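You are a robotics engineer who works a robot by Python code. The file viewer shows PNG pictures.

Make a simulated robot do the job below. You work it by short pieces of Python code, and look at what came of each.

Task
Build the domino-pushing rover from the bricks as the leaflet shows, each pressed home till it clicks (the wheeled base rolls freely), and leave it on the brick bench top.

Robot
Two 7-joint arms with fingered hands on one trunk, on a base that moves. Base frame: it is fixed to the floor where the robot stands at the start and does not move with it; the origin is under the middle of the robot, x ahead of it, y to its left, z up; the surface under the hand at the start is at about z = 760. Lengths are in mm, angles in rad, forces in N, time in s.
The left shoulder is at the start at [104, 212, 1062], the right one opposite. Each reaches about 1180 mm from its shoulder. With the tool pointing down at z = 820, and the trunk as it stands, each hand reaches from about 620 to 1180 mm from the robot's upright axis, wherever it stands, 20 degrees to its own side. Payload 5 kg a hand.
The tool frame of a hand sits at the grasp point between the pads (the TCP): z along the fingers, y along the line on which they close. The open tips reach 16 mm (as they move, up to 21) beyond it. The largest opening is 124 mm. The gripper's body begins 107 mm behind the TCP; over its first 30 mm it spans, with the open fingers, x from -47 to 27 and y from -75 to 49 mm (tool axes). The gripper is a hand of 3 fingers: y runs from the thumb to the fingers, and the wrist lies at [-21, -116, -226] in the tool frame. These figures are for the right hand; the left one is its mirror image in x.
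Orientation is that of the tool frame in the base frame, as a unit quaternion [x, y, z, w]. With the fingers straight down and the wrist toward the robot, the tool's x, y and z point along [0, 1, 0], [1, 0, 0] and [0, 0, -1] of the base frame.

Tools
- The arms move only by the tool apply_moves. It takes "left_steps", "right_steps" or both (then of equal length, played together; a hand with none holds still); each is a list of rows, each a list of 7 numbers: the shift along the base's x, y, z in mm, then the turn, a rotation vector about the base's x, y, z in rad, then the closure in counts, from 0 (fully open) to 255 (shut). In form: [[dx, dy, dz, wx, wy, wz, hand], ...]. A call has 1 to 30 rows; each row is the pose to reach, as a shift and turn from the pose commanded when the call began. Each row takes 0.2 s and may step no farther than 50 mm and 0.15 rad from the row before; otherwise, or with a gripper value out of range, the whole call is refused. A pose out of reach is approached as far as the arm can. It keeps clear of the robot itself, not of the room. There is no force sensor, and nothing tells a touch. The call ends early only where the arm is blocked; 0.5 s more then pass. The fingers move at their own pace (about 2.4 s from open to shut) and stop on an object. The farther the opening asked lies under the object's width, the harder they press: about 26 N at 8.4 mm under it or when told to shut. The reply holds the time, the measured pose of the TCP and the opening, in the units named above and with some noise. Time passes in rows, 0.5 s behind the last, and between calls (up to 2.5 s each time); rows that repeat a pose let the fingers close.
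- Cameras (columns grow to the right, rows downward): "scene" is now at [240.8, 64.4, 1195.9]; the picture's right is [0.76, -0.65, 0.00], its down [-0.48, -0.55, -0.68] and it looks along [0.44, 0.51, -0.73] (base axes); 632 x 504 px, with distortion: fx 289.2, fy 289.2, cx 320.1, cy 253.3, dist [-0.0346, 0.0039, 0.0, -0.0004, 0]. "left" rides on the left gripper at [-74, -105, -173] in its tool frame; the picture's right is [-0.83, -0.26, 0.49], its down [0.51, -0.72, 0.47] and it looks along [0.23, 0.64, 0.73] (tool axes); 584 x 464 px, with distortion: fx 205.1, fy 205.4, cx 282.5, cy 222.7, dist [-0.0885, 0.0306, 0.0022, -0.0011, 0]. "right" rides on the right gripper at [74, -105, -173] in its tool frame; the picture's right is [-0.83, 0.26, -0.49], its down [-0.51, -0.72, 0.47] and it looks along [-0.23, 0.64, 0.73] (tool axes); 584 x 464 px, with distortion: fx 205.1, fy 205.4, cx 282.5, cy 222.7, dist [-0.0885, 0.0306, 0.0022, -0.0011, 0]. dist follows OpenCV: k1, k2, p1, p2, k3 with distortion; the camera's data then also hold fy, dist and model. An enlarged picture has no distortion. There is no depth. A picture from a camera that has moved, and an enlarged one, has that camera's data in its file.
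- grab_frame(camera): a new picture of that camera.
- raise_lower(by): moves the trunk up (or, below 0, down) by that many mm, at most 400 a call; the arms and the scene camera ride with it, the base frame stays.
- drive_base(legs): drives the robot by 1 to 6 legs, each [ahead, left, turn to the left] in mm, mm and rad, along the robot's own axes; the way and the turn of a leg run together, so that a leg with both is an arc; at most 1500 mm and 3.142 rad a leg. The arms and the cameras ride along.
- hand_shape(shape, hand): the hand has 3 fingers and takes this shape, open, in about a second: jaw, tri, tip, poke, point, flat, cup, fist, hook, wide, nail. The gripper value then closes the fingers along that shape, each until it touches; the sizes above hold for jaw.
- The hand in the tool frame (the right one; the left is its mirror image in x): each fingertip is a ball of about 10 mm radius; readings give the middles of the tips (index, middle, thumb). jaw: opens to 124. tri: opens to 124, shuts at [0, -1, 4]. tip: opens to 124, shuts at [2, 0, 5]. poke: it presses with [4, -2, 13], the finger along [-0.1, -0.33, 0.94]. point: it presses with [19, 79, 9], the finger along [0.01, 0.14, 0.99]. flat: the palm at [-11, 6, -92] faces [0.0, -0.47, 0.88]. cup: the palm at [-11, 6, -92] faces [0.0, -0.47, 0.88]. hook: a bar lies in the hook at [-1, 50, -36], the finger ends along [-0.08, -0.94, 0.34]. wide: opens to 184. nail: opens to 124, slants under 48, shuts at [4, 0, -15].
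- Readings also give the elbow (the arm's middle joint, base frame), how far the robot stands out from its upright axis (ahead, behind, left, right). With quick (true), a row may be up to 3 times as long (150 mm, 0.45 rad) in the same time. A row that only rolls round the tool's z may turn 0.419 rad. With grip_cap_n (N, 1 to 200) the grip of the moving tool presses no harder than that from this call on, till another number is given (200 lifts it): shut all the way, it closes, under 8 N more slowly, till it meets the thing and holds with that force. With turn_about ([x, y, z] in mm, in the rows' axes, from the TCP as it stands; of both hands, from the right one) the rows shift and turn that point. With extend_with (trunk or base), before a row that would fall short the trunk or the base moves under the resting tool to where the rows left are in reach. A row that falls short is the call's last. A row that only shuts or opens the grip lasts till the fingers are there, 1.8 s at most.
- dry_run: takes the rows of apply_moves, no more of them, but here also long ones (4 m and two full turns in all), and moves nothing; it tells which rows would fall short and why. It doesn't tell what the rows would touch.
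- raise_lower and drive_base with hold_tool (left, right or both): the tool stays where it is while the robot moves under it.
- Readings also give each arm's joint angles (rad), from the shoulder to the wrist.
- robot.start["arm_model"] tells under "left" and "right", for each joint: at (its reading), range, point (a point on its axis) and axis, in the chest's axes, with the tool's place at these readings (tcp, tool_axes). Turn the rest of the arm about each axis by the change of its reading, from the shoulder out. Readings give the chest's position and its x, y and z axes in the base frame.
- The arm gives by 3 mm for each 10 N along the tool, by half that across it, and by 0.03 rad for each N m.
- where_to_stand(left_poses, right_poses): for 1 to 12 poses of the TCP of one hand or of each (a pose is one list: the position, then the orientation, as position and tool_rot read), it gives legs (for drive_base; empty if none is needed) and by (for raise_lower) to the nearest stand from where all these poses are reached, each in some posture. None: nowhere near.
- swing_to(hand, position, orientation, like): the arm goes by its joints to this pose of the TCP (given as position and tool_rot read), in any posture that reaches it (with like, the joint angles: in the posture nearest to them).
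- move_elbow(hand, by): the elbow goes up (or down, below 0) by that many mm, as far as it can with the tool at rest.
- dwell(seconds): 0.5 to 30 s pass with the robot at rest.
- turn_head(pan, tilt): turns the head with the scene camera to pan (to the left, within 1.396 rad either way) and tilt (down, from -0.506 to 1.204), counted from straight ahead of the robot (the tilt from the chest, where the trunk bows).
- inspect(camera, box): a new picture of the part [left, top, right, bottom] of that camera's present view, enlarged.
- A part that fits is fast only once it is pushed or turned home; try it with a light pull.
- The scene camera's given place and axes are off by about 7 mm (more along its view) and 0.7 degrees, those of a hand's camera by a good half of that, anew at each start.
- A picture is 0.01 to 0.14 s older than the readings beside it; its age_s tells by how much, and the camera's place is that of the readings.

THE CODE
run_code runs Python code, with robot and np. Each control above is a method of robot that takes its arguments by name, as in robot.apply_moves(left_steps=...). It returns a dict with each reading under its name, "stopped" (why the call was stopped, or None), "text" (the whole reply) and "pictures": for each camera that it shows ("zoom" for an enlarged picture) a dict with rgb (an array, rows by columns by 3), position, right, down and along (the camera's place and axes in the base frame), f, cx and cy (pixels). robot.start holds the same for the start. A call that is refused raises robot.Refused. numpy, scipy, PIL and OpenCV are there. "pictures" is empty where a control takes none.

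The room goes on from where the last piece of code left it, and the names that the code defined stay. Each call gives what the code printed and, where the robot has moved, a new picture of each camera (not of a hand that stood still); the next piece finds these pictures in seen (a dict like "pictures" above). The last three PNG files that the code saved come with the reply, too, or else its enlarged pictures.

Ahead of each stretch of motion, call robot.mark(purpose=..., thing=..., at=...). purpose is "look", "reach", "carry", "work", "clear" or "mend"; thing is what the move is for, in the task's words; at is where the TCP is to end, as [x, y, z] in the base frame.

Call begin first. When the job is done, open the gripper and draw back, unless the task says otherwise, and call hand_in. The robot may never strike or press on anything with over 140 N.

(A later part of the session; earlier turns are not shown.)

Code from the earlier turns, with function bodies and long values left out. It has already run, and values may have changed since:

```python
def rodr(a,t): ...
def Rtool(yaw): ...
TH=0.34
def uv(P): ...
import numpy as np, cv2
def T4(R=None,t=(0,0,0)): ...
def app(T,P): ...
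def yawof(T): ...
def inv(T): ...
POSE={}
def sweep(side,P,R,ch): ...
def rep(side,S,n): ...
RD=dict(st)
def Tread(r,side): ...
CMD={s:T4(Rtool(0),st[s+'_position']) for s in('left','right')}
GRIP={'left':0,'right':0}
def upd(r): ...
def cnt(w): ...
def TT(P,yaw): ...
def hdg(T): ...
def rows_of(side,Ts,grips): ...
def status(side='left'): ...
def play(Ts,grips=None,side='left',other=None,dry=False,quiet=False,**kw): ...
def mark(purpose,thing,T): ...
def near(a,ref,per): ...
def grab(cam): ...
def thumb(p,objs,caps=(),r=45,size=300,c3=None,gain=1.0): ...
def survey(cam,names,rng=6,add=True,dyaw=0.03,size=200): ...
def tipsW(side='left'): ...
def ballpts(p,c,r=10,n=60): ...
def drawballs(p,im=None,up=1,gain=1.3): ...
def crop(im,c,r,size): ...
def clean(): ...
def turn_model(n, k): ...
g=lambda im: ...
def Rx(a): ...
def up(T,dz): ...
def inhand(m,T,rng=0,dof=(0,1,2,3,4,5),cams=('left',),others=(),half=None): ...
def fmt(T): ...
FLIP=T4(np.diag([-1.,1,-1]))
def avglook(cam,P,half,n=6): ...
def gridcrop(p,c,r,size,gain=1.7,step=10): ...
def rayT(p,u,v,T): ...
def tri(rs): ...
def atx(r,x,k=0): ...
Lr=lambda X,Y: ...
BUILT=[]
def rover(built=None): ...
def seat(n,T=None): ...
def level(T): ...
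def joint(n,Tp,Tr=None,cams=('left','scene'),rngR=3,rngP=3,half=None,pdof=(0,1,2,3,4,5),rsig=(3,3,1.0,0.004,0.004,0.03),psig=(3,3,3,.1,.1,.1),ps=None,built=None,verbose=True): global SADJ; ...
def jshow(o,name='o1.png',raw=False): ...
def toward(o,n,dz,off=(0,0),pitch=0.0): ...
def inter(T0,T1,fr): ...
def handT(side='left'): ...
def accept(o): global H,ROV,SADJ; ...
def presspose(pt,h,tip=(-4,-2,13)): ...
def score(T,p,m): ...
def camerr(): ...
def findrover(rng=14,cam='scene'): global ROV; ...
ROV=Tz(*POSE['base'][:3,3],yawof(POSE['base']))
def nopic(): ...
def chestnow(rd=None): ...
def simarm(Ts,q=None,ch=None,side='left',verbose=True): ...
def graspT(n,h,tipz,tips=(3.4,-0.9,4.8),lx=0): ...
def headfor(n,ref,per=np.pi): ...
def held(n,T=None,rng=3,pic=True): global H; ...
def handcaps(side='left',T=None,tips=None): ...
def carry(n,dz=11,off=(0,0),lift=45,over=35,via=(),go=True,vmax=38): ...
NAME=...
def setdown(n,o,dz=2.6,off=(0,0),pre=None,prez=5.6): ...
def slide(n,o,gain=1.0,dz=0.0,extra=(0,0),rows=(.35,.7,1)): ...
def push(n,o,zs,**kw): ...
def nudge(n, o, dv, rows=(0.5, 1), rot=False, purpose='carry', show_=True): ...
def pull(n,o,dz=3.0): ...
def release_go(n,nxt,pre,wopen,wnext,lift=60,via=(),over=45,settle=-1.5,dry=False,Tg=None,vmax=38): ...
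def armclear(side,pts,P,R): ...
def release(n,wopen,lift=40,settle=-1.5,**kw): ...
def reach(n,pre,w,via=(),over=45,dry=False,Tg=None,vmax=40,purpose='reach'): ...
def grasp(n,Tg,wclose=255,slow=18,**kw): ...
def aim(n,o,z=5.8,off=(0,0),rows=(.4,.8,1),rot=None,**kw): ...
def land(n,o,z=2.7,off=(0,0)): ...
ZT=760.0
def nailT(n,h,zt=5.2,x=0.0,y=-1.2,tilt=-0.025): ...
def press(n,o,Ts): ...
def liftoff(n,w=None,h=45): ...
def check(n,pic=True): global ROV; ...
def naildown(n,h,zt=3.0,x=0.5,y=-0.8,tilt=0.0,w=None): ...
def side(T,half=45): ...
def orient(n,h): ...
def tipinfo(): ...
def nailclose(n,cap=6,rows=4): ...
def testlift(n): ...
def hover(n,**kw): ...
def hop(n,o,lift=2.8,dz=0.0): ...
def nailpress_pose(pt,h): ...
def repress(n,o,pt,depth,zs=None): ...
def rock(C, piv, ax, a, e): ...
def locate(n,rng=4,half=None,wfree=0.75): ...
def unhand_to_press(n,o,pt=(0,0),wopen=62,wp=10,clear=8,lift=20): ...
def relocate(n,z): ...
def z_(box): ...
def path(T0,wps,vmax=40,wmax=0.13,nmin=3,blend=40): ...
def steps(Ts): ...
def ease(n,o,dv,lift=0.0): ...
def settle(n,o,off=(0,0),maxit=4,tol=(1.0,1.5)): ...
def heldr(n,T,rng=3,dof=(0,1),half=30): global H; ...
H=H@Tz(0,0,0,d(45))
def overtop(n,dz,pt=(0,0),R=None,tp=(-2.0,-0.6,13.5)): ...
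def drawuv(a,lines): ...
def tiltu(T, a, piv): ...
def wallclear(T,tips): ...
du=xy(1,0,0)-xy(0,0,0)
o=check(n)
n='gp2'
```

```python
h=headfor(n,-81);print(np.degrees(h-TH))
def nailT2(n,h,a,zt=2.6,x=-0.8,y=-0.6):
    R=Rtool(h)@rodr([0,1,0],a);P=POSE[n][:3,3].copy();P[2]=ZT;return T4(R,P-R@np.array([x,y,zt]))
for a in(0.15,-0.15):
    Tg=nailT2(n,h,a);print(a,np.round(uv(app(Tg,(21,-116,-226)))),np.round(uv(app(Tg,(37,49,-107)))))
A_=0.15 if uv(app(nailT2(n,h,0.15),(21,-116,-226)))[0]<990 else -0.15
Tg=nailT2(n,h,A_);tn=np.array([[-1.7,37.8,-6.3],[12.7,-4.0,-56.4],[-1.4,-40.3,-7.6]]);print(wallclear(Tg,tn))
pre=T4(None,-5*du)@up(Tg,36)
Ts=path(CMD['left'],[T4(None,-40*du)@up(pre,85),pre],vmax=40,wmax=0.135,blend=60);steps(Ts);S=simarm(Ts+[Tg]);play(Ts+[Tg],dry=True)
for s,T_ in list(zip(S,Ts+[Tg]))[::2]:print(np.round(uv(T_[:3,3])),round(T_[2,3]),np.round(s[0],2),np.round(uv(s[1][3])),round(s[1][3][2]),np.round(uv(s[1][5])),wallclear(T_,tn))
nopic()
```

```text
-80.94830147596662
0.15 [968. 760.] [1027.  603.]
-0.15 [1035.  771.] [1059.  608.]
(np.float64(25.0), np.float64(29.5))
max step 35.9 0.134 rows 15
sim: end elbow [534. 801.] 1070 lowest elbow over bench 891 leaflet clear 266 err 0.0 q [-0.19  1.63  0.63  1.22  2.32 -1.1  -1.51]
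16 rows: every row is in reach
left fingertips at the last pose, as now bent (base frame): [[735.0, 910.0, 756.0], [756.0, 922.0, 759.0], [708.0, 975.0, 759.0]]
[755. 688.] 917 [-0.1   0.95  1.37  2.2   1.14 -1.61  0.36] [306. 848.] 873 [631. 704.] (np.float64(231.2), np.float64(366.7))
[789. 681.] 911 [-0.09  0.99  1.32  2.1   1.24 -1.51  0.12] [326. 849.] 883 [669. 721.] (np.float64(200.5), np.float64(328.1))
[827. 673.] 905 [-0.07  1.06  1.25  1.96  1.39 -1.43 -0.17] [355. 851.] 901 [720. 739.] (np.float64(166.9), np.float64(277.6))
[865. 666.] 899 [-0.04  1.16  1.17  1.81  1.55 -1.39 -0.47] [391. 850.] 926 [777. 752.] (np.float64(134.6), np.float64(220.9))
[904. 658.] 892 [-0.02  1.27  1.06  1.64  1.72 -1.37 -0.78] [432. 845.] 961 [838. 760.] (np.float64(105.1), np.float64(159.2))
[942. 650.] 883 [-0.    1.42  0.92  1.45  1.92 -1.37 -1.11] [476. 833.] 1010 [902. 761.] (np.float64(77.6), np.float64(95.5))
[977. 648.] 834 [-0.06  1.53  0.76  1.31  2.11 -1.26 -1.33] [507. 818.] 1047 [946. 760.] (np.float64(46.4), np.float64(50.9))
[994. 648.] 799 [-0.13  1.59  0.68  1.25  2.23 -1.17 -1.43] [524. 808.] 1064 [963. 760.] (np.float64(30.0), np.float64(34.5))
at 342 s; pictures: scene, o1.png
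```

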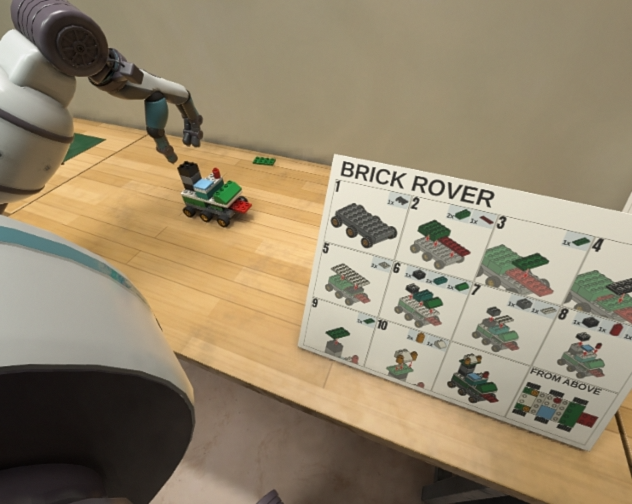

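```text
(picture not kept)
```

```python
orient(n,h);mark('reach',NAME[n],Tg)
r=robot.hand_shape(shape='nail',hand='left');upd(r);GRIP['left']=0
play(Ts,cnt(58));locate(n)
```

```text
left t 345.8 pos [718.2, 942.0, 797.5] uv [991. 649.] err [-2.5 -0.2 -1.2] [0.002 0.004 0.001] w 58.0 tips [[-0.9, 39.0, -6.0], [11.5, -3.6, -57.0], [-1.4, -40.0, -7.7]] elb [521. 807.] 1065.8 q [-0.08, 1.592, 0.627, 1.253, 2.222, -1.169, -1.426]  
gp2 shift [1.4 0.7] -0.0 [(0.1, 0.97)] free z 0.9
at 346 s; pictures: scene, left, o1.png
```

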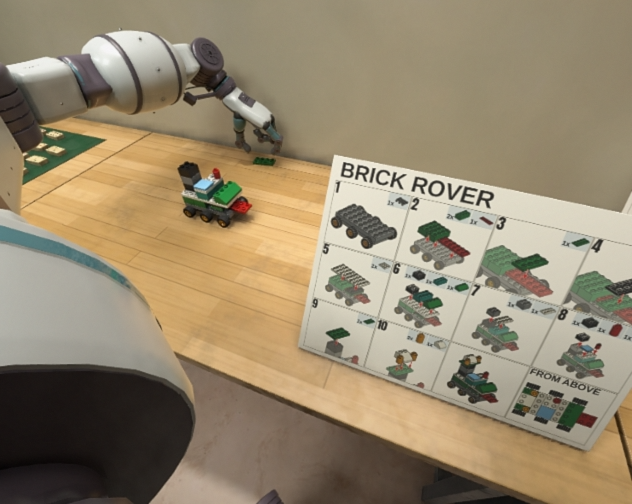

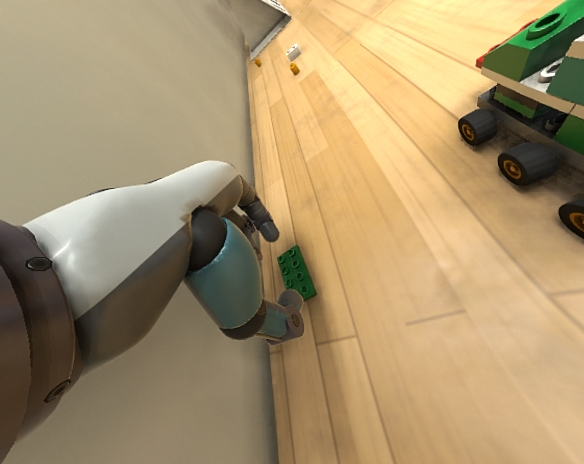

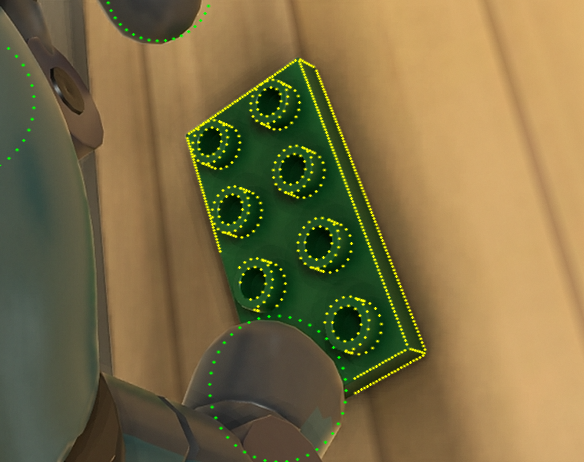

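```python
h=headfor(n,-81);Tg=nailT2(n,h,A_,zt=2.8,x=-0.6,y=-0.6);mark('reach',NAME[n],Tg)
C=CMD['left'];Ts=path(C,[up(Tg,14),up(Tg,4)],vmax=14,blend=6)[:-1]+[up(Tg,3),up(Tg,1),Tg]
play(Ts);camerr();T=held(n,pic=False);tipinfo();side(T)
```

```text
left t 347.4 pos [725.2, 944.4, 765.5] uv [999. 648.] err [-1.4  0.   2.6] [-0.    -0.003  0.001] w 57.9 tips [[-0.9, 39.2, -6.5], [11.5, -3.6, -57.0], [-1.4, -40.0, -7.7]] elb [532. 802.] 1074.9 q [-0.152, 1.634, 0.576, 1.22, 2.33, -1.089, -1.508]  
cam-based err [-0.94 -1.53  3.04]
gp2 world [726.15 943.32 759.8 ] rv [-0.0039 -0.0072 -2.6446] in hand [-0.3  -0.18  6.14] rv [-0.0052 -0.1598  0.002 ] [(0.07, 0.98)]
index, thumb on part [[2.5, 39.4, 12.2], [3.4, -39.7, 13.7]]
at 347 s; pictures: scene, left, o1.png
```

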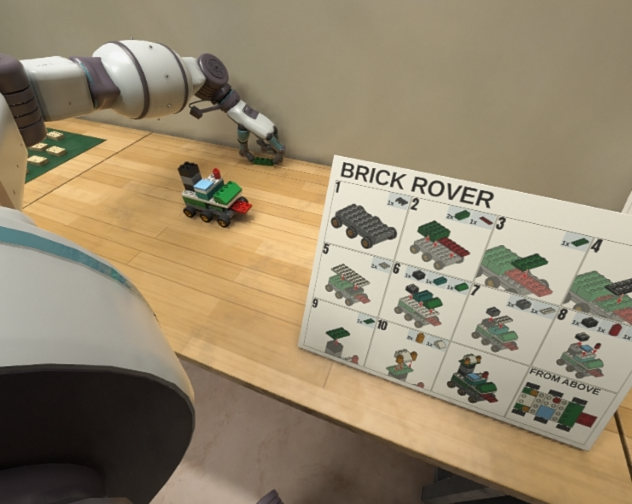

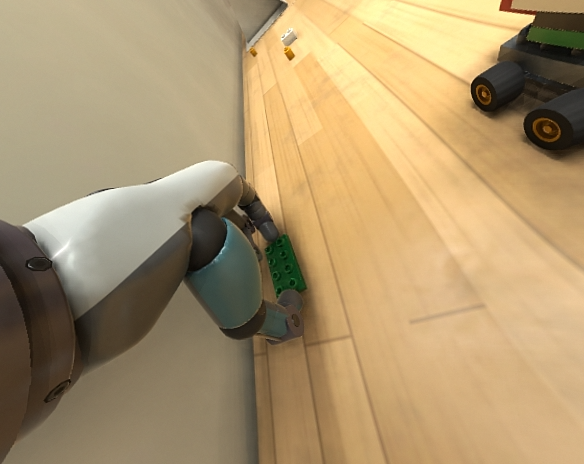

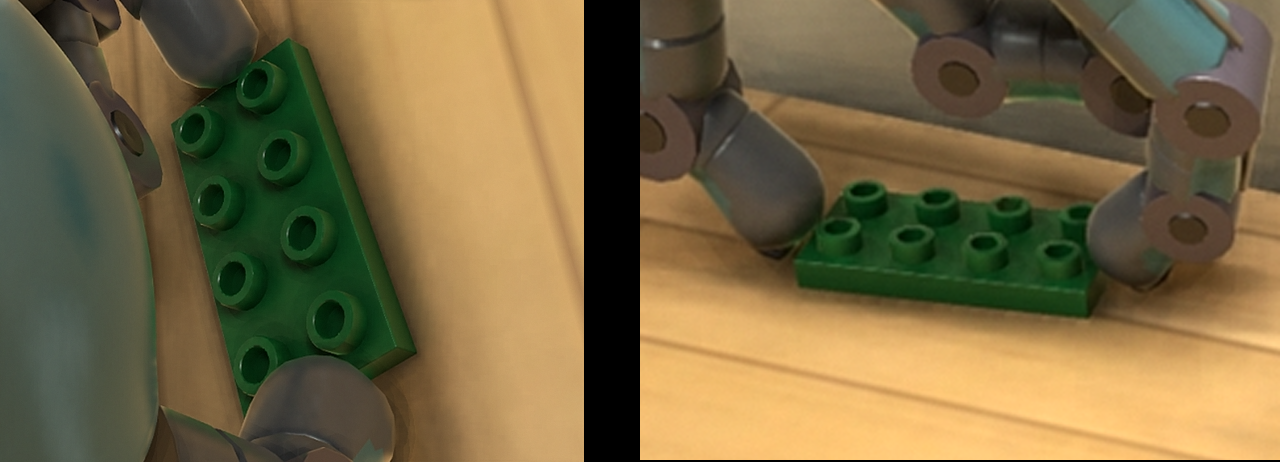

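```python
T=nailclose(n);T=testlift(n);side(T)
```

```text
left t 348.9 pos [725.0, 944.6, 765.3] uv [999. 649.] err [-1.6  0.2  2.4] [ 0.006 -0.001  0.002] w 55.0 tips [[-1.8, 36.4, -7.1], [12.5, -4.0, -66.8], [-2.4, -34.7, -13.1]] elb [536. 799.] 1076.1 q [-0.152, 1.635, 0.576, 1.22, 2.328, -1.089, -1.506]  
gp2 world [725.52 944.33 760.28] rv [-0.0061 -0.0054 -2.6458] in hand [-0.17 -0.48  5.81] rv [-0.0077 -0.1597  0.0022] [(0.06, 0.98)]
index, thumb on part [[3.6, 37.0, 12.2], [5.3, -34.1, 18.6]]
left t 350.2 pos [725.7, 945.3, 777.9] uv [999. 649.] err [-0.9  0.9 -1. ] [ 0.003 -0.     0.001] w 51.0 tips [[-2.7, 32.6, -12.0], [11.7, -5.2, -61.5], [-2.4, -32.8, -15.0]] elb [531. 801.] 1075.1 q [-0.122, 1.625, 0.586, 1.225, 2.297, -1.117, -1.482]  
gp2 world [721.7  946.12 772.03] rv [-0.0957 -0.081  -2.6349] in hand [-4.   -2.91  6.5 ] rv [-0.0443 -0.235  -0.0096] [(0.09, 0.46)]
index, thumb on part [[3.2, 36.3, 16.7], [3.3, -28.9, 22.6]]
at 351 s; pictures: scene, left, o1.png
```

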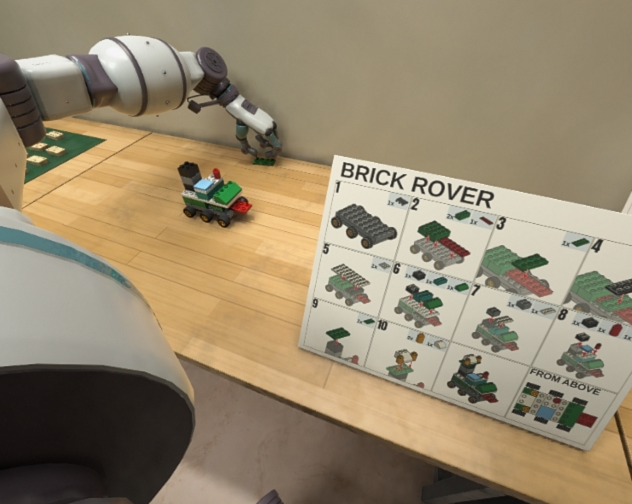

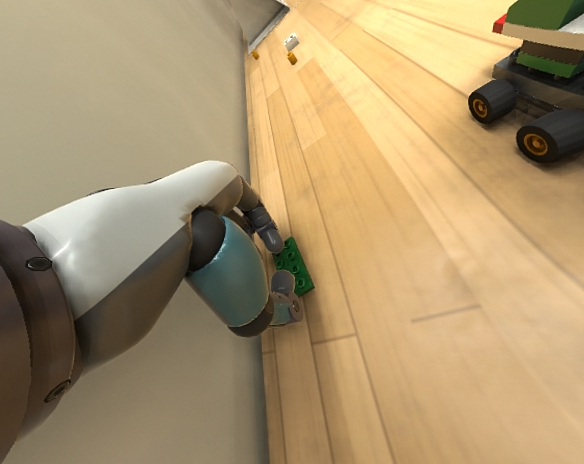

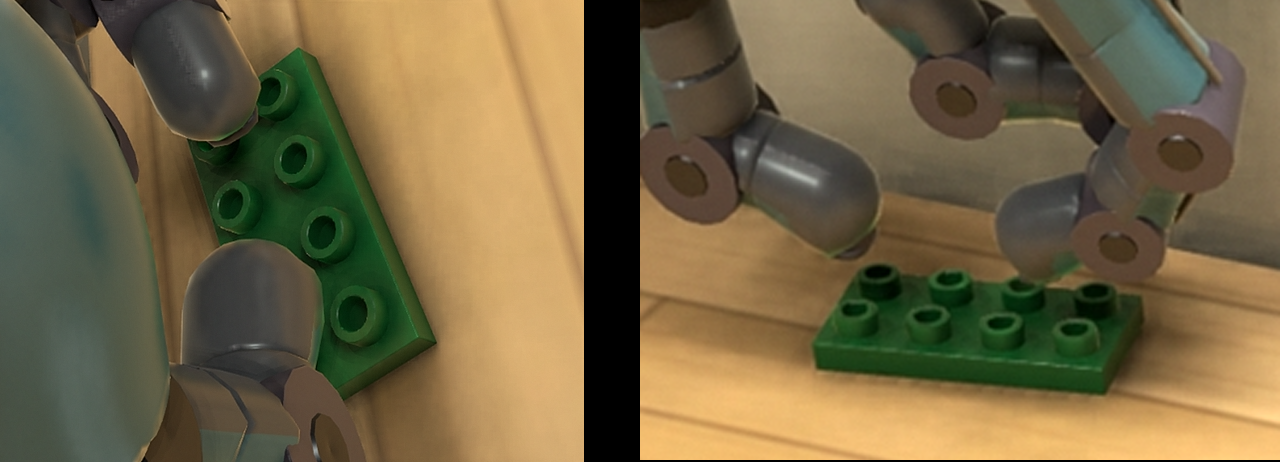

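```python
mark('mend',NAME[n],Tg);C=CMD['left'];play([C,C],cnt(58))
T=locate(n,rng=8,wfree=0.5);print(uv(T[:3,3]),np.degrees(yawof(T)-TH))
```

```text
left t 352.7 pos [725.7, 945.5, 778.2] uv [999. 649.] err [-0.9  1.1 -0.7] [ 0.003 -0.     0.001] w 57.8 tips [[-1.2, 38.9, -6.7], [12.4, -4.3, -56.8], [-1.3, -39.7, -7.4]] elb [531. 801.] 1075.1 q [-0.122, 1.627, 0.586, 1.225, 2.297, -1.117, -1.482]  
gp2 shift [ 0.2 -1. ] 0.032 [(0.09, 0.99)] free z 0.8
[999.51985457 647.55214132] -169.15146963622746
at 353 s; pictures: scene, left, o1.png
```

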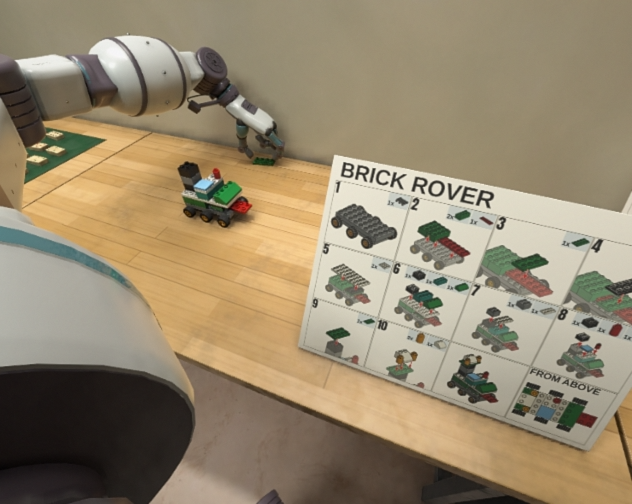

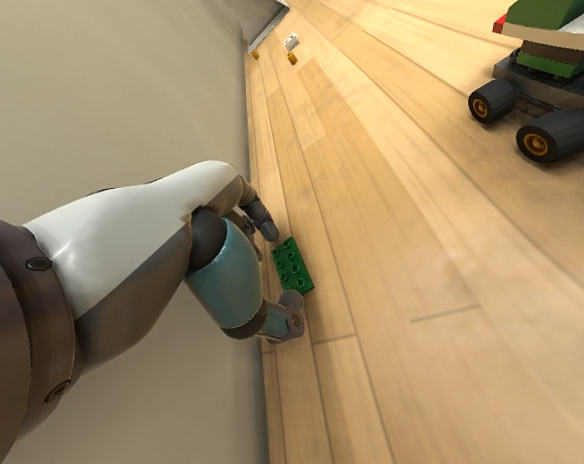

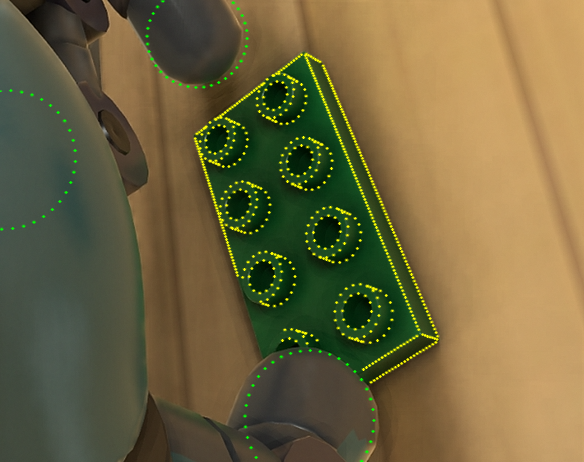

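```python
h=headfor(n,-81);R=Rtool(h)@rodr([0,1,0],0.125)@rodr([1,0,0],-0.03);P=POSE[n][:3,3].copy();P[2]=ZT;Tg=T4(R,P-R@np.array([-1.9,-0.9,3.4]))
print(np.round(uv(app(Tg,(21,-116,-226)))));mark('mend',NAME[n],Tg)
C=CMD['left'];Ts=inter(C,up(Tg,8),[.5,1])+[up(Tg,4),up(Tg,1.2),Tg]
play(Ts);camerr();T=held(n,pic=False);tipinfo();T=nailclose(n);side(T)
```

```text
[971. 766.]
left t 354.2 pos [727.4, 942.7, 764.9] uv [1000.  646.] err [-0.6 -1.2  1.3] [ 0.009 -0.001  0.002] w 57.7 tips [[-1.2, 38.9, -6.7], [12.4, -4.3, -56.8], [-0.6, -39.1, -9.7]] elb [539. 797.] 1075.9 q [-0.164, 1.646, 0.569, 1.201, 2.379, -1.087, -1.506]  
cam-based err [-0.05 -0.36  2.33]
gp2 world [726.41 942.75 760.53] rv [-0.0047 -0.0043 -2.6089] in hand [-2.42 -0.26  5.15] rv [ 0.0213 -0.1355 -0.0046] [(0.06, 1.0)]
index, thumb on part [[0.6, 38.9, 12.7], [-0.0, -39.1, 14.1]]
left t 355.3 pos [728.3, 943.4, 764.5] uv [1001.  647.] err [ 0.3 -0.5  0.9] [ 0.005 -0.002  0.   ] w 54.3 tips [[-2.2, 36.1, -8.7], [10.7, -3.8, -65.1], [-2.0, -37.0, -9.8]] elb [538. 801.] 1075.5 q [-0.164, 1.644, 0.569, 1.201, 2.381, -1.086, -1.506]  
gp2 world [725.31 943.31 759.  ] rv [-0.0038 -0.0032 -2.5965] in hand [-2.93  0.05  4.6 ] rv [ 0.0243 -0.1346 -0.0166] [(0.06, 0.99)]
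index, thumb on part [[1.7, 35.7, 14.1], [0.3, -37.4, 13.5]]
at 355 s; pictures: scene, left, o1.png
```

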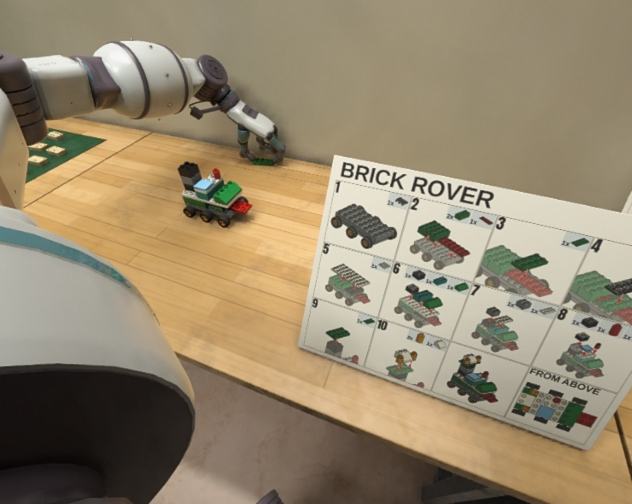

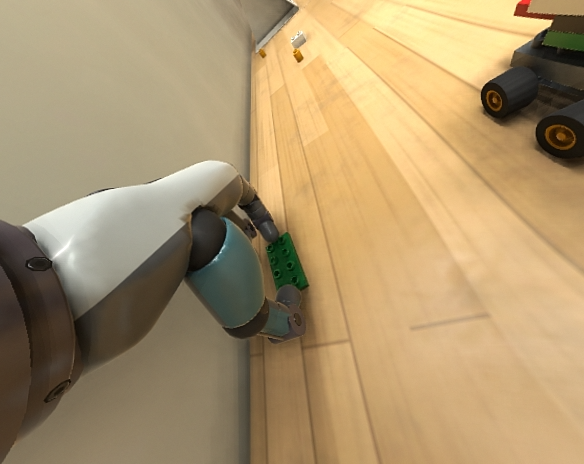

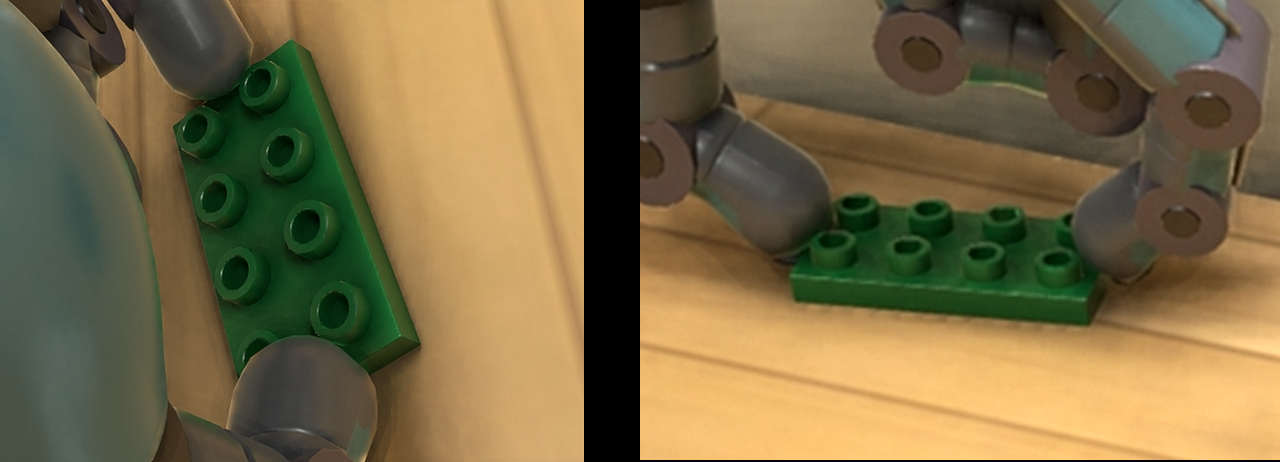

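```python
T=testlift(n);side(T)
```

```text
left t 356.4 pos [726.9, 943.7, 778.0] uv [1000.  647.] err [-1.1 -0.2 -1.6] [ 0.006 -0.004  0.   ] w 54.1 tips [[-2.2, 36.1, -8.7], [12.1, -3.0, -70.1], [-2.0, -37.0, -9.8]] elb [534. 801.] 1073.8 q [-0.134, 1.635, 0.578, 1.204, 2.351, -1.112, -1.482]  
gp2 world [724.58 944.33 773.62] rv [ 0.1386  0.029  -2.5957] in hand [-2.75 -0.68  5.09] rv [ 0.0208 -0.0262 -0.0142] [(0.06, 0.99)]
index, thumb on part [[0.3, 36.5, 14.6], [-0.9, -36.6, 14.2]]
at 356 s; pictures: scene, left, o1.png
```

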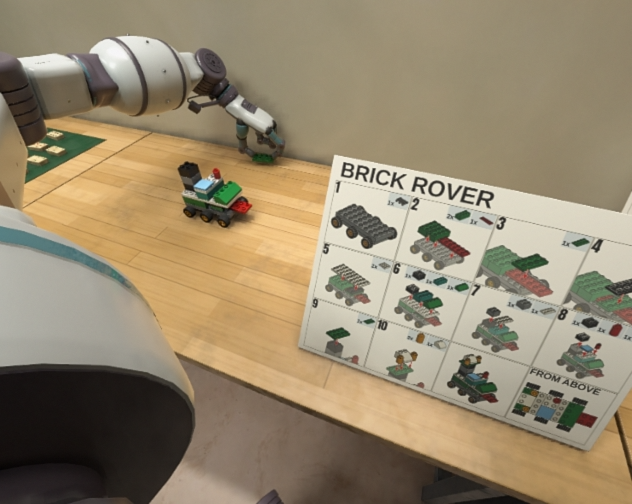

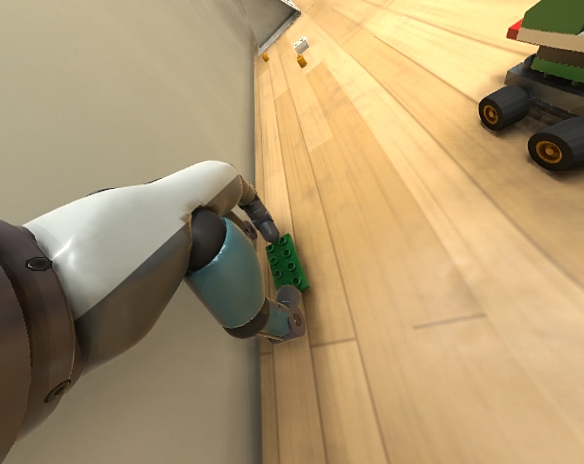

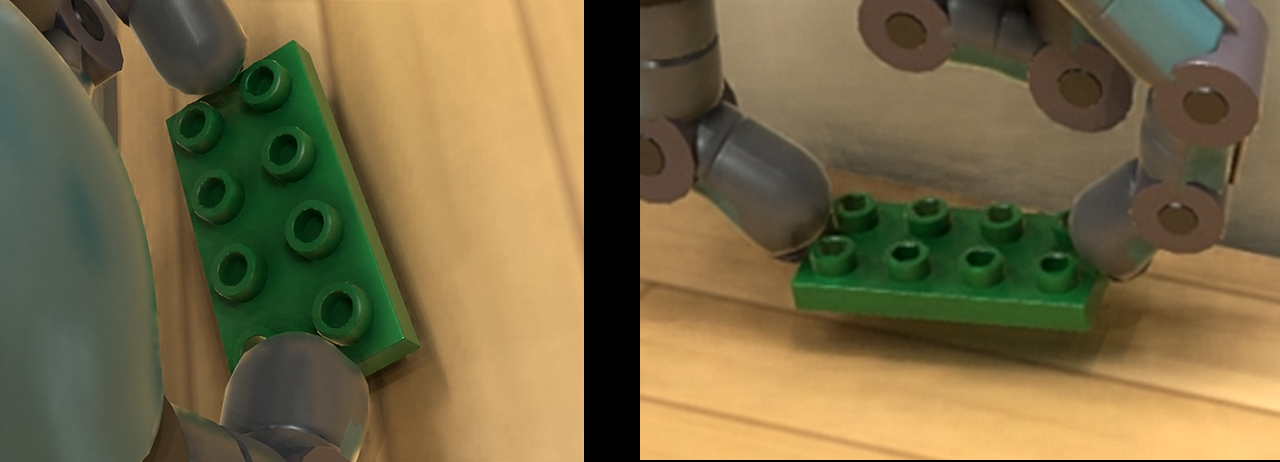

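```python
hov=seat(n)@T4(None,(0,0,9))@inv(H);C=CMD['left']
v1=T4(None,-25*du)@up(C,70);v2=inter(v1,up(hov,27),[.5])[0];v2[2,3]=hov[2,3]+20
Ts=path(C,[v1,v2,up(hov,27),hov],vmax=28,wmax=0.12,blend=45);Ts=Ts[:-1]+inter(Ts[-2],Ts[-1],[.7,1]);steps(Ts);S=simarm(Ts)
for T_ in Ts[::2]:print(np.round(uv((T_@H)[:3,3])),round((T_@H)[2,3]),round(uv(app(T_,(21,-116,-226)))[0]),end='; ')
mark('carry',NAME[n],hov);play(Ts);o=joint(n,handT()@H,rngR=4);accept(o);jshow(o);print(fmt(H@FLIP))
```

```text
max step 26.8 0.119 rows 18
sim: end elbow [292. 842.] 853 lowest elbow over bench 877 leaflet clear 274 err 0.0 q [-0.08  0.89  1.33  2.2   1.12 -1.6   0.31]
[997. 647.] 781 969; [979. 648.] 826 950; [947. 653.] 858 903; [907. 661.] 880 839; [867. 669.] 898 779; [827. 677.] 906 723; [787. 685.] 909 673; [749. 693.] 908 630; [747. 694.] 886 628; left t 360.4 pos [472.6, 907.8, 888.2] uv [748. 698.] err [ 0.   2.  -1.3] [ 0.003  0.001 -0.002] w 54.2 tips [[-2.2, 36.1, -8.7], [12.0, -3.2, -70.9], [-2.7, -37.1, -11.3]] elb [283. 844.] 863.9 q [-0.129, 0.899, 1.351, 2.194, 1.136, -1.564, 0.316]  
gp2 off seat [-2.13 -0.15  8.16] rv [0.0041 0.0441 0.011 ] sd [0.11 0.15 0.16]
  rover moved [-0.68  0.75  0.44] [0.0006 0.0021 0.0024] sa [ 0.7 -0.   1.4] [('lR', 1640, 0.98, 0.13), ('lP', 485, 0.98, 0.08), ('sR', 3885, 0.96, 0.16), ('sP', 517, 0.97, 0.16)]
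[-2.8  -0.27  5.69] rv [ 0.0161  0.0138 -0.0331]
at 360 s; pictures: scene, left, o1.png
```

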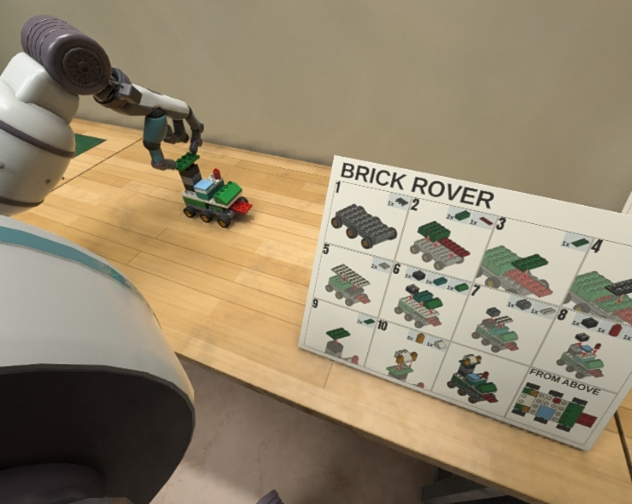

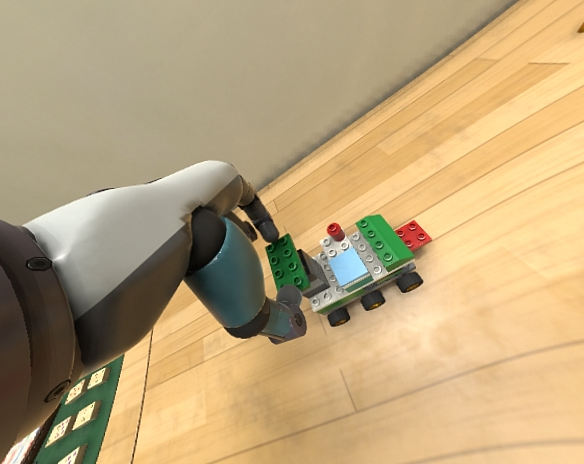

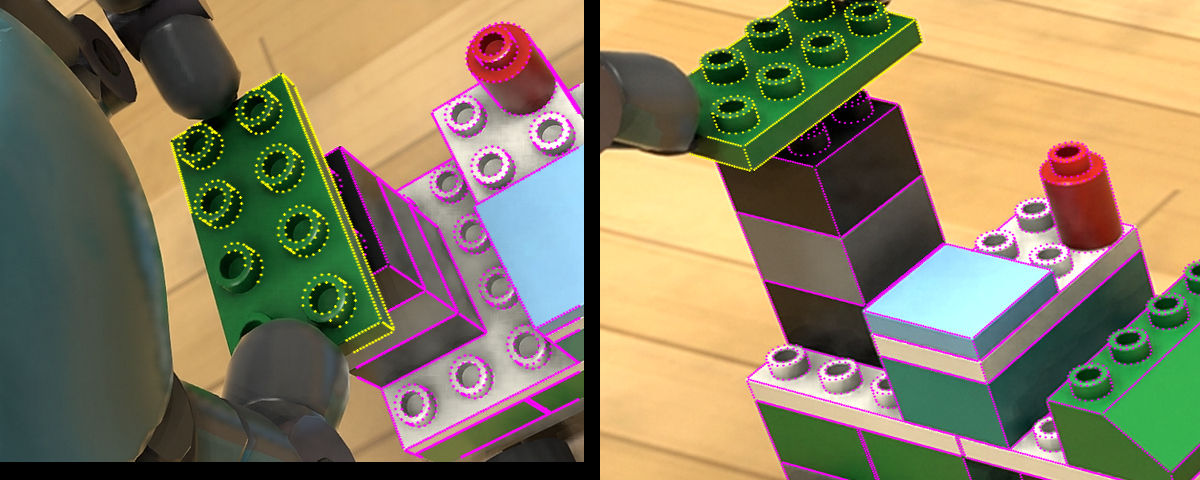

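```python
o=settle(n,o)
```

```text
left t 361.2 pos [473.7, 905.5, 887.0] uv [749. 696.] err [ 0.4  1.3 -0.2] [ 0.004  0.005 -0.002] w 54.2 tips [[-2.2, 36.1, -8.7], [12.0, -3.2, -70.9], [-2.7, -37.1, -11.3]] elb [281. 846.] 860.0 q [-0.117, 0.892, 1.349, 2.176, 1.173, -1.557, 0.309]  
gp2 off seat [-0.02  0.19  6.61] rv [-0.0016  0.0007  0.0032] sd [0.1  0.14 0.15]
  rover moved [-1.08  0.24 -0.  ] [0.0011 0.0014 0.0001] sa [0.5 1.1 1.4] [('lR', 1535, 0.98, 0.12), ('lP', 447, 0.98, 0.07), ('sR', 3859, 0.96, 0.15), ('sP', 510, 0.97, 0.15)]
{'cmd': array([ 2.13,  0.15, -2.26]), 'act': array([ 2.11,  0.34, -1.55]), 'dread': array([0.84, 0.09, 1.17]), 'rot': True}
left t 362.1 pos [473.0, 904.9, 883.1] uv [748. 695.] err [-0.1  0.7 -0.2] [ 0.006  0.001 -0.   ] w 53.9 tips [[-1.9, 36.3, -9.8], [12.0, -3.2, -70.9], [-2.9, -37.5, -12.2]] elb [279. 840.] 856.5 q [-0.117, 0.885, 1.342, 2.178, 1.168, -1.552, 0.307]  
gp2 off seat [0.12 0.01 3.26] rv [-0.0024 -0.0183  0.004 ] sd [0.1  0.14 0.15]
  rover moved [ 1.88 -1.57 -0.61] [0.     0.0014 0.0041] sa [-0.  -0.2  0.6] [('lR', 1405, 0.97, 0.12), ('lP', 491, 0.98, 0.07), ('sR', 3841, 0.97, 0.16), ('sP', 522, 0.96, 0.15)]
{'cmd': array([ 0.02, -0.19, -3.91]), 'act': array([ 0.14, -0.18, -3.35]), 'land': True}
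at 362 s; pictures: scene, left, o1.png
```

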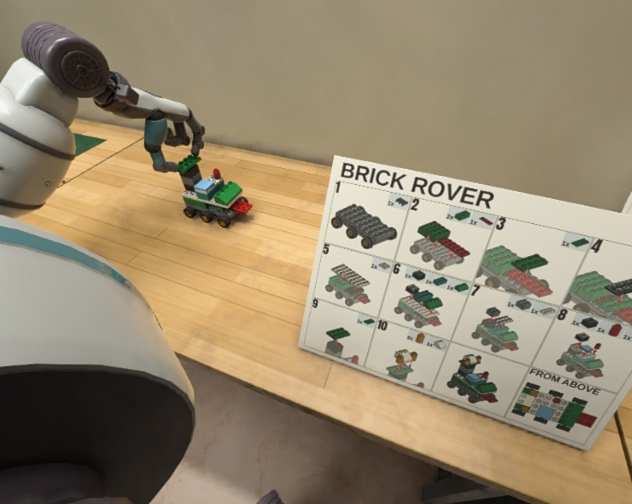

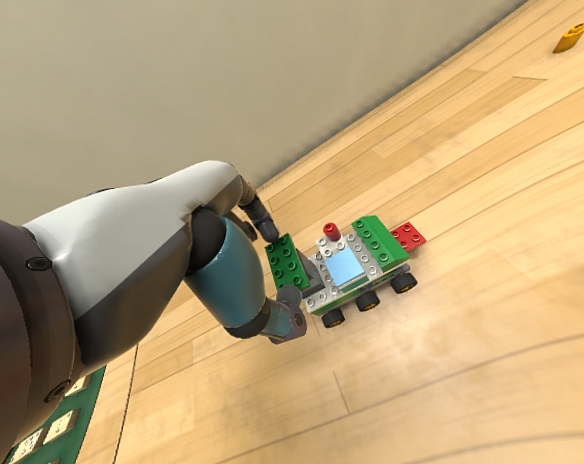

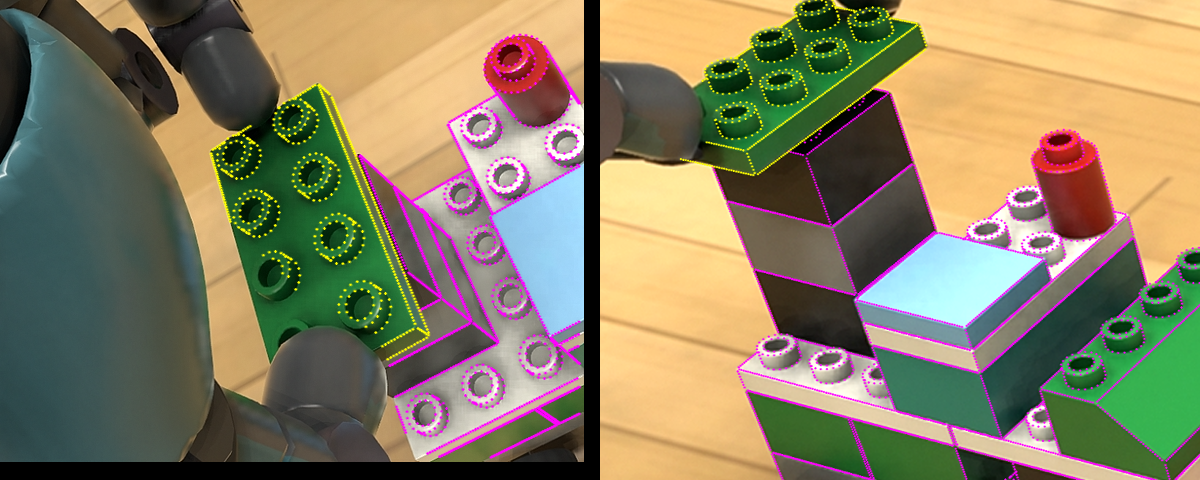

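```python
Tp0,o=unhand_to_press(n,o,pt=(2.5,0),wopen=62,wp=4,clear=8,lift=20);jshow(o,raw=True)
print('tips on seat',np.round(app(inv(seat(n))@handT(),np.array(RD['left_fingertips'])),1).tolist(), np.round(ROV[:3,:3].T@(Tp0[:3,3]-CMD['left'][:3,3]),1))
```

```text
left t 364.4 pos [472.6, 904.9, 892.1] uv [747. 695.] err [0.4 0.2 0.6] [-0.001  0.006 -0.004] w 31.2 tips [[-4.4, 23.1, -14.0], [12.8, -4.8, -57.0], [-3.0, -27.5, -16.1]] elb [291. 846.] 870.4 q [-0.124, 0.911, 1.354, 2.18, 1.161, -1.592, 0.346]  
rover moved [-0.  -0.1  0. ] -0.0018 [(0.16, 0.97)]
gp2 off seat [0.12 0.09 3.39] rv [-0.0033 -0.0182  0.0006] sd [0.1  0.14 0.15]
  rover moved [-1.41  1.38 -0.49] [0.0001 0.0024 0.0022] sa [0.6 0.6 0.6] [('lR', 1628, 0.98, 0.12), ('lP', 379, 0.86, 0.08), ('sR', 3843, 0.96, 0.16), ('sP', 586, 0.94, 0.16)]
tips on seat [[1.2, 22.6, 30.6], [-16.0, -4.9, 73.9], [-0.3, -28.0, 33.1]] [-1.4  1.2 -8.4]
at 365 s; pictures: scene, left, o1.png
```

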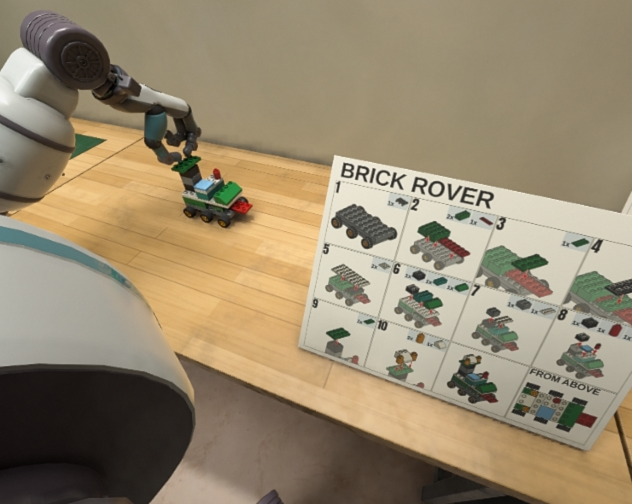

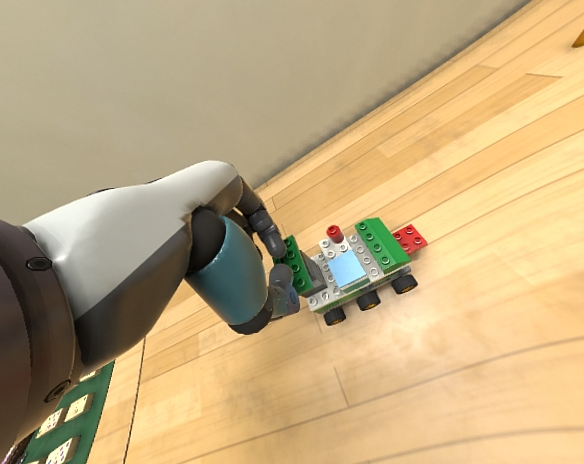

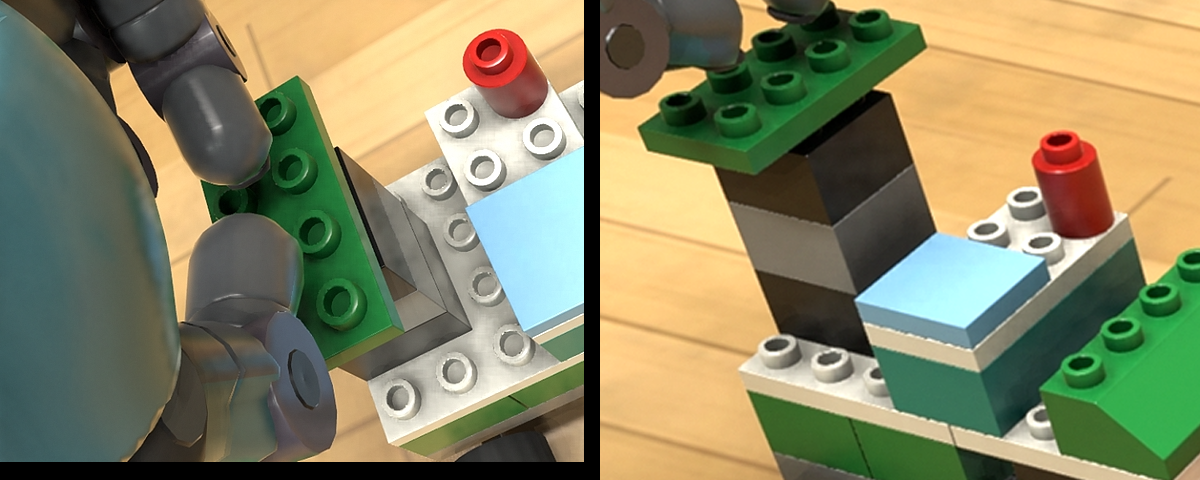

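```python
Tp0=T4(None,ROV[:3,:3]@np.array([2.2,0,0]))@Tp0@Rx(-0.04)
o=press(n,o,[up(Tp0,z) for z in(4,0,-4,-8,-12,-15,-17)])
```

```text
left t 367.2 pos [473.5, 903.2, 876.1] uv [748. 694.] err [-0.1 -1.1  9.9] [ 0.003 -0.008 -0.002] w 6.0 tips [[-6.9, 9.2, -18.1], [12.2, -5.6, -59.2], [-2.5, -9.3, -20.3]] elb [273. 839.] 851.5 q [-0.115, 0.862, 1.321, 2.206, 1.112, -1.522, 0.333]  
gp2 off seat [0.05 0.11 0.19] rv [ 0.0053  0.0198 -0.0022] sd [0.1  0.17 0.18]
  rover moved [ 2.55 -0.76  0.94] [-0.      0.0004 -0.0018] sa [0.5 0.2 1. ] [('lR', 1400, 0.98, 0.11), ('lP', 247, 0.99, 0.06), ('sR', 3811, 0.97, 0.16), ('sP', 350, 0.96, 0.15)]
cam-based err [-0.64  0.24 11.16]
tips on seat [[5.8, 9.4, 19.0], [-13.3, -7.4, 59.3], [1.4, -9.2, 20.3]]
at 368 s; pictures: scene, left, o1.png
```

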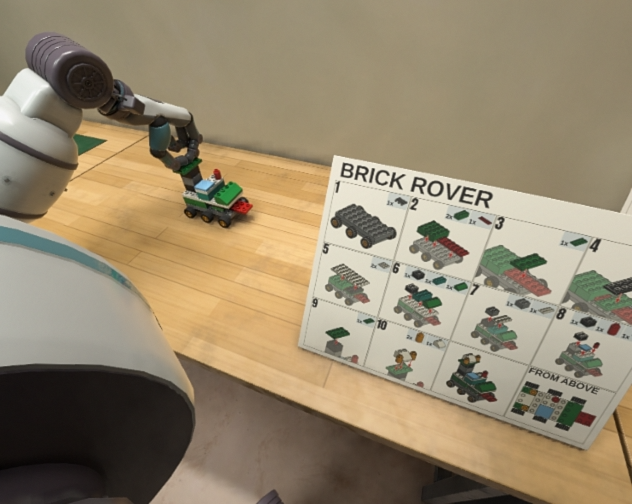

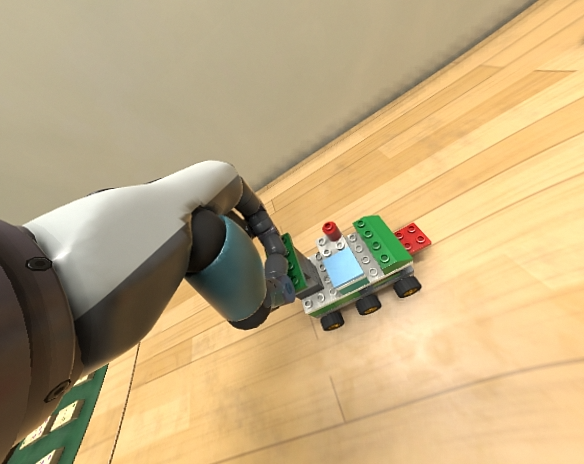

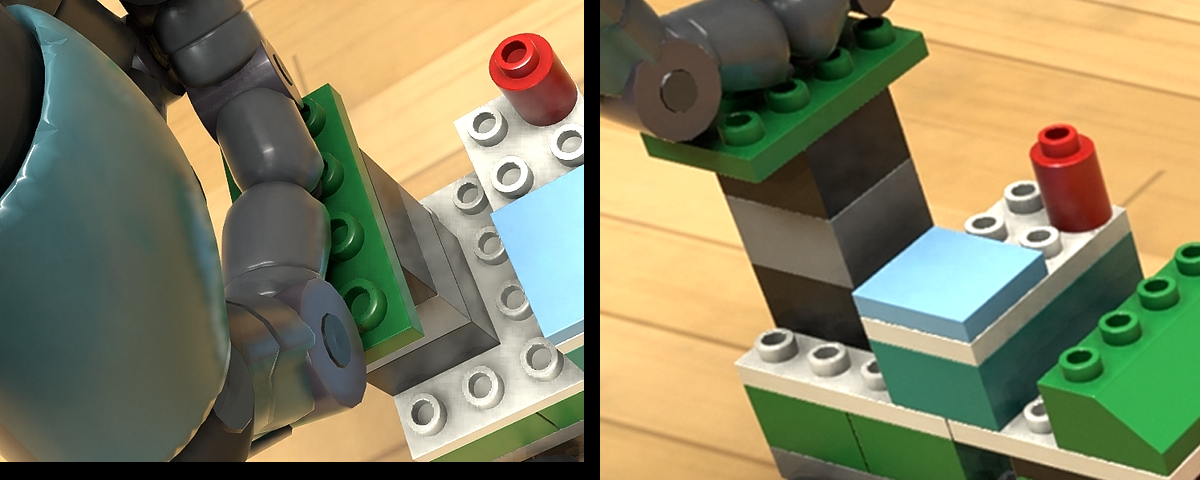

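```python
C=CMD['left'];o=press(n,o,[up(C,-1.8),up(C,-3.2)])
```

```text
left t 368.6 pos [473.8, 904.7, 875.6] uv [748. 695.] err [ 0.2  0.4 12.6] [ 0.004 -0.014 -0.003] w 5.8 tips [[-7.2, 7.4, -19.1], [12.3, -2.8, -70.8], [-2.9, -8.1, -20.1]] elb [270. 841.] 850.1 q [-0.113, 0.859, 1.319, 2.204, 1.11, -1.515, 0.332]  
gp2 off seat [ 0.12 -0.05  0.25] rv [ 0.0016  0.0171 -0.0004] sd [0.11 0.16 0.18]
  rover moved [ 0.12  1.1  -1.34] [0.0008 0.0006 0.0003] sa [ 1.5 -0.1 -0. ] [('lR', 1481, 0.98, 0.1), ('lP', 269, 0.99, 0.08), ('sR', 3807, 0.97, 0.16), ('sP', 384, 0.94, 0.13)]
cam-based err [ 0.73  0.22 12.65]
tips on seat [[4.7, 7.1, 20.8], [-14.9, -5.9, 71.9], [0.3, -8.5, 21.0]]
at 369 s; pictures: scene, o1.png
```

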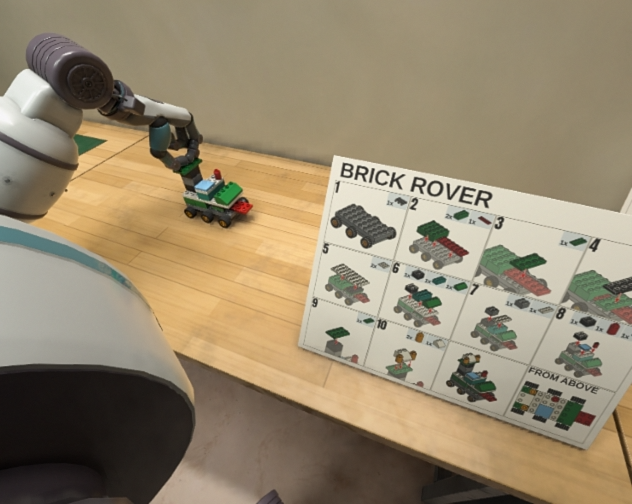

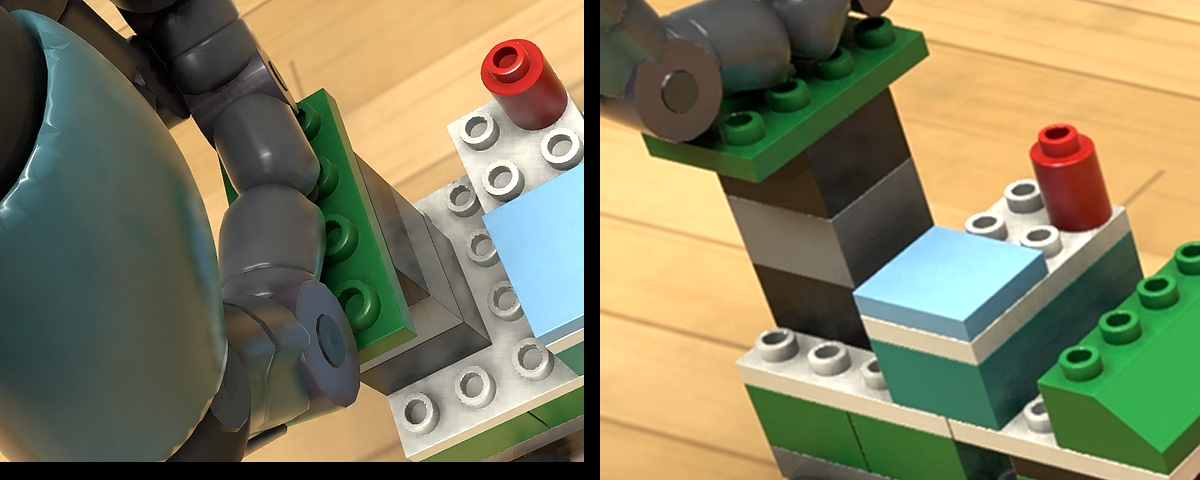

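```python
liftoff(n,None,h=45);o=check(n)
B0=list(BUILT)
for m_ in('kA','grey','kB','teal','wp','tile','gs'):
    bl=[b for b in BUILT if b!=m_]
    oo=joint(m_,seat(m_),rngR=0,rngP=0,built=bl+['gp2'],verbose=False,ps=o['ps']);print(m_,fmt(oo['E']),oo['q'])
```

```text
rover moved [-2.5  0.1  0. ] -0.0002 [(0.16, 0.97)]
gp2 off seat [ 0.07  0.09 -0.06] rv [ 0.0015  0.0059 -0.0004] sd [0.09 0.12 0.15]
  rover moved [ 0.11 -0.14  0.45] [-0.0004  0.001  -0.0002] sa [-1.   0.5  1.1] [('lR', 1459, 0.98, 0.11), ('lP', 427, 0.98, 0.07), ('sR', 3792, 0.97, 0.16), ('sP', 625, 0.97, 0.15)]
kA [ 0.07  0.03 -0.5 ] rv [-0.0139 -0.0086  0.0087] [('lR', 1746, 0.98, 0.1), ('lP', 88, 0.98, 0.07), ('sR', 4323, 0.97, 0.16), ('sP', 87, 1.0, 0.07)]
grey [-0.02  0.1  -0.01] rv [ 0.0011  0.0031 -0.0005] [('lR', 1789, 0.98, 0.11), ('lP', 135, 0.99, 0.07), ('sR', 4231, 0.97, 0.16), ('sP', 192, 1.0, 0.13)]
kB [ 0.17 -0.04  0.21] rv [-0.0049 -0.0047  0.0051] [('lR', 1744, 0.98, 0.1), ('lP', 124, 1.0, 0.06), ('sR', 4262, 0.97, 0.17), ('sP', 161, 0.99, 0.11)]
teal [-0.25  0.08 -0.13] rv [0.0009 0.0044 0.0022] [('lR', 1846, 0.98, 0.1), ('lP', 46, 1.0, 0.06), ('sR', 4219, 0.97, 0.16), ('sP', 189, 0.99, 0.05)]
wp [-0.19 -0.03 -0.01] rv [-0.0036  0.0048 -0.0002] [('lR', 1666, 0.98, 0.1), ('lP', 228, 0.99, 0.08), ('sR', 4077, 0.97, 0.16), ('sP', 294, 0.99, 0.17)]
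tile [-0.19  0.11 -0.13] rv [0.0121 0.0102 0.0017] [('lR', 1825, 0.98, 0.1), ('lP', 88, 0.99, 0.05), ('sR', 4208, 0.97, 0.16), ('sP', 164, 0.99, 0.09)]
gs [-0.66  0.99 -0.67] rv [ 0.0066 -0.0168 -0.0068] [('lR', 1928, 0.98, 0.1), ('sR', 3903, 0.98, 0.15), ('sP', 447, 0.94, 0.13)]
at 370 s; pictures: scene, left, o1.png
```

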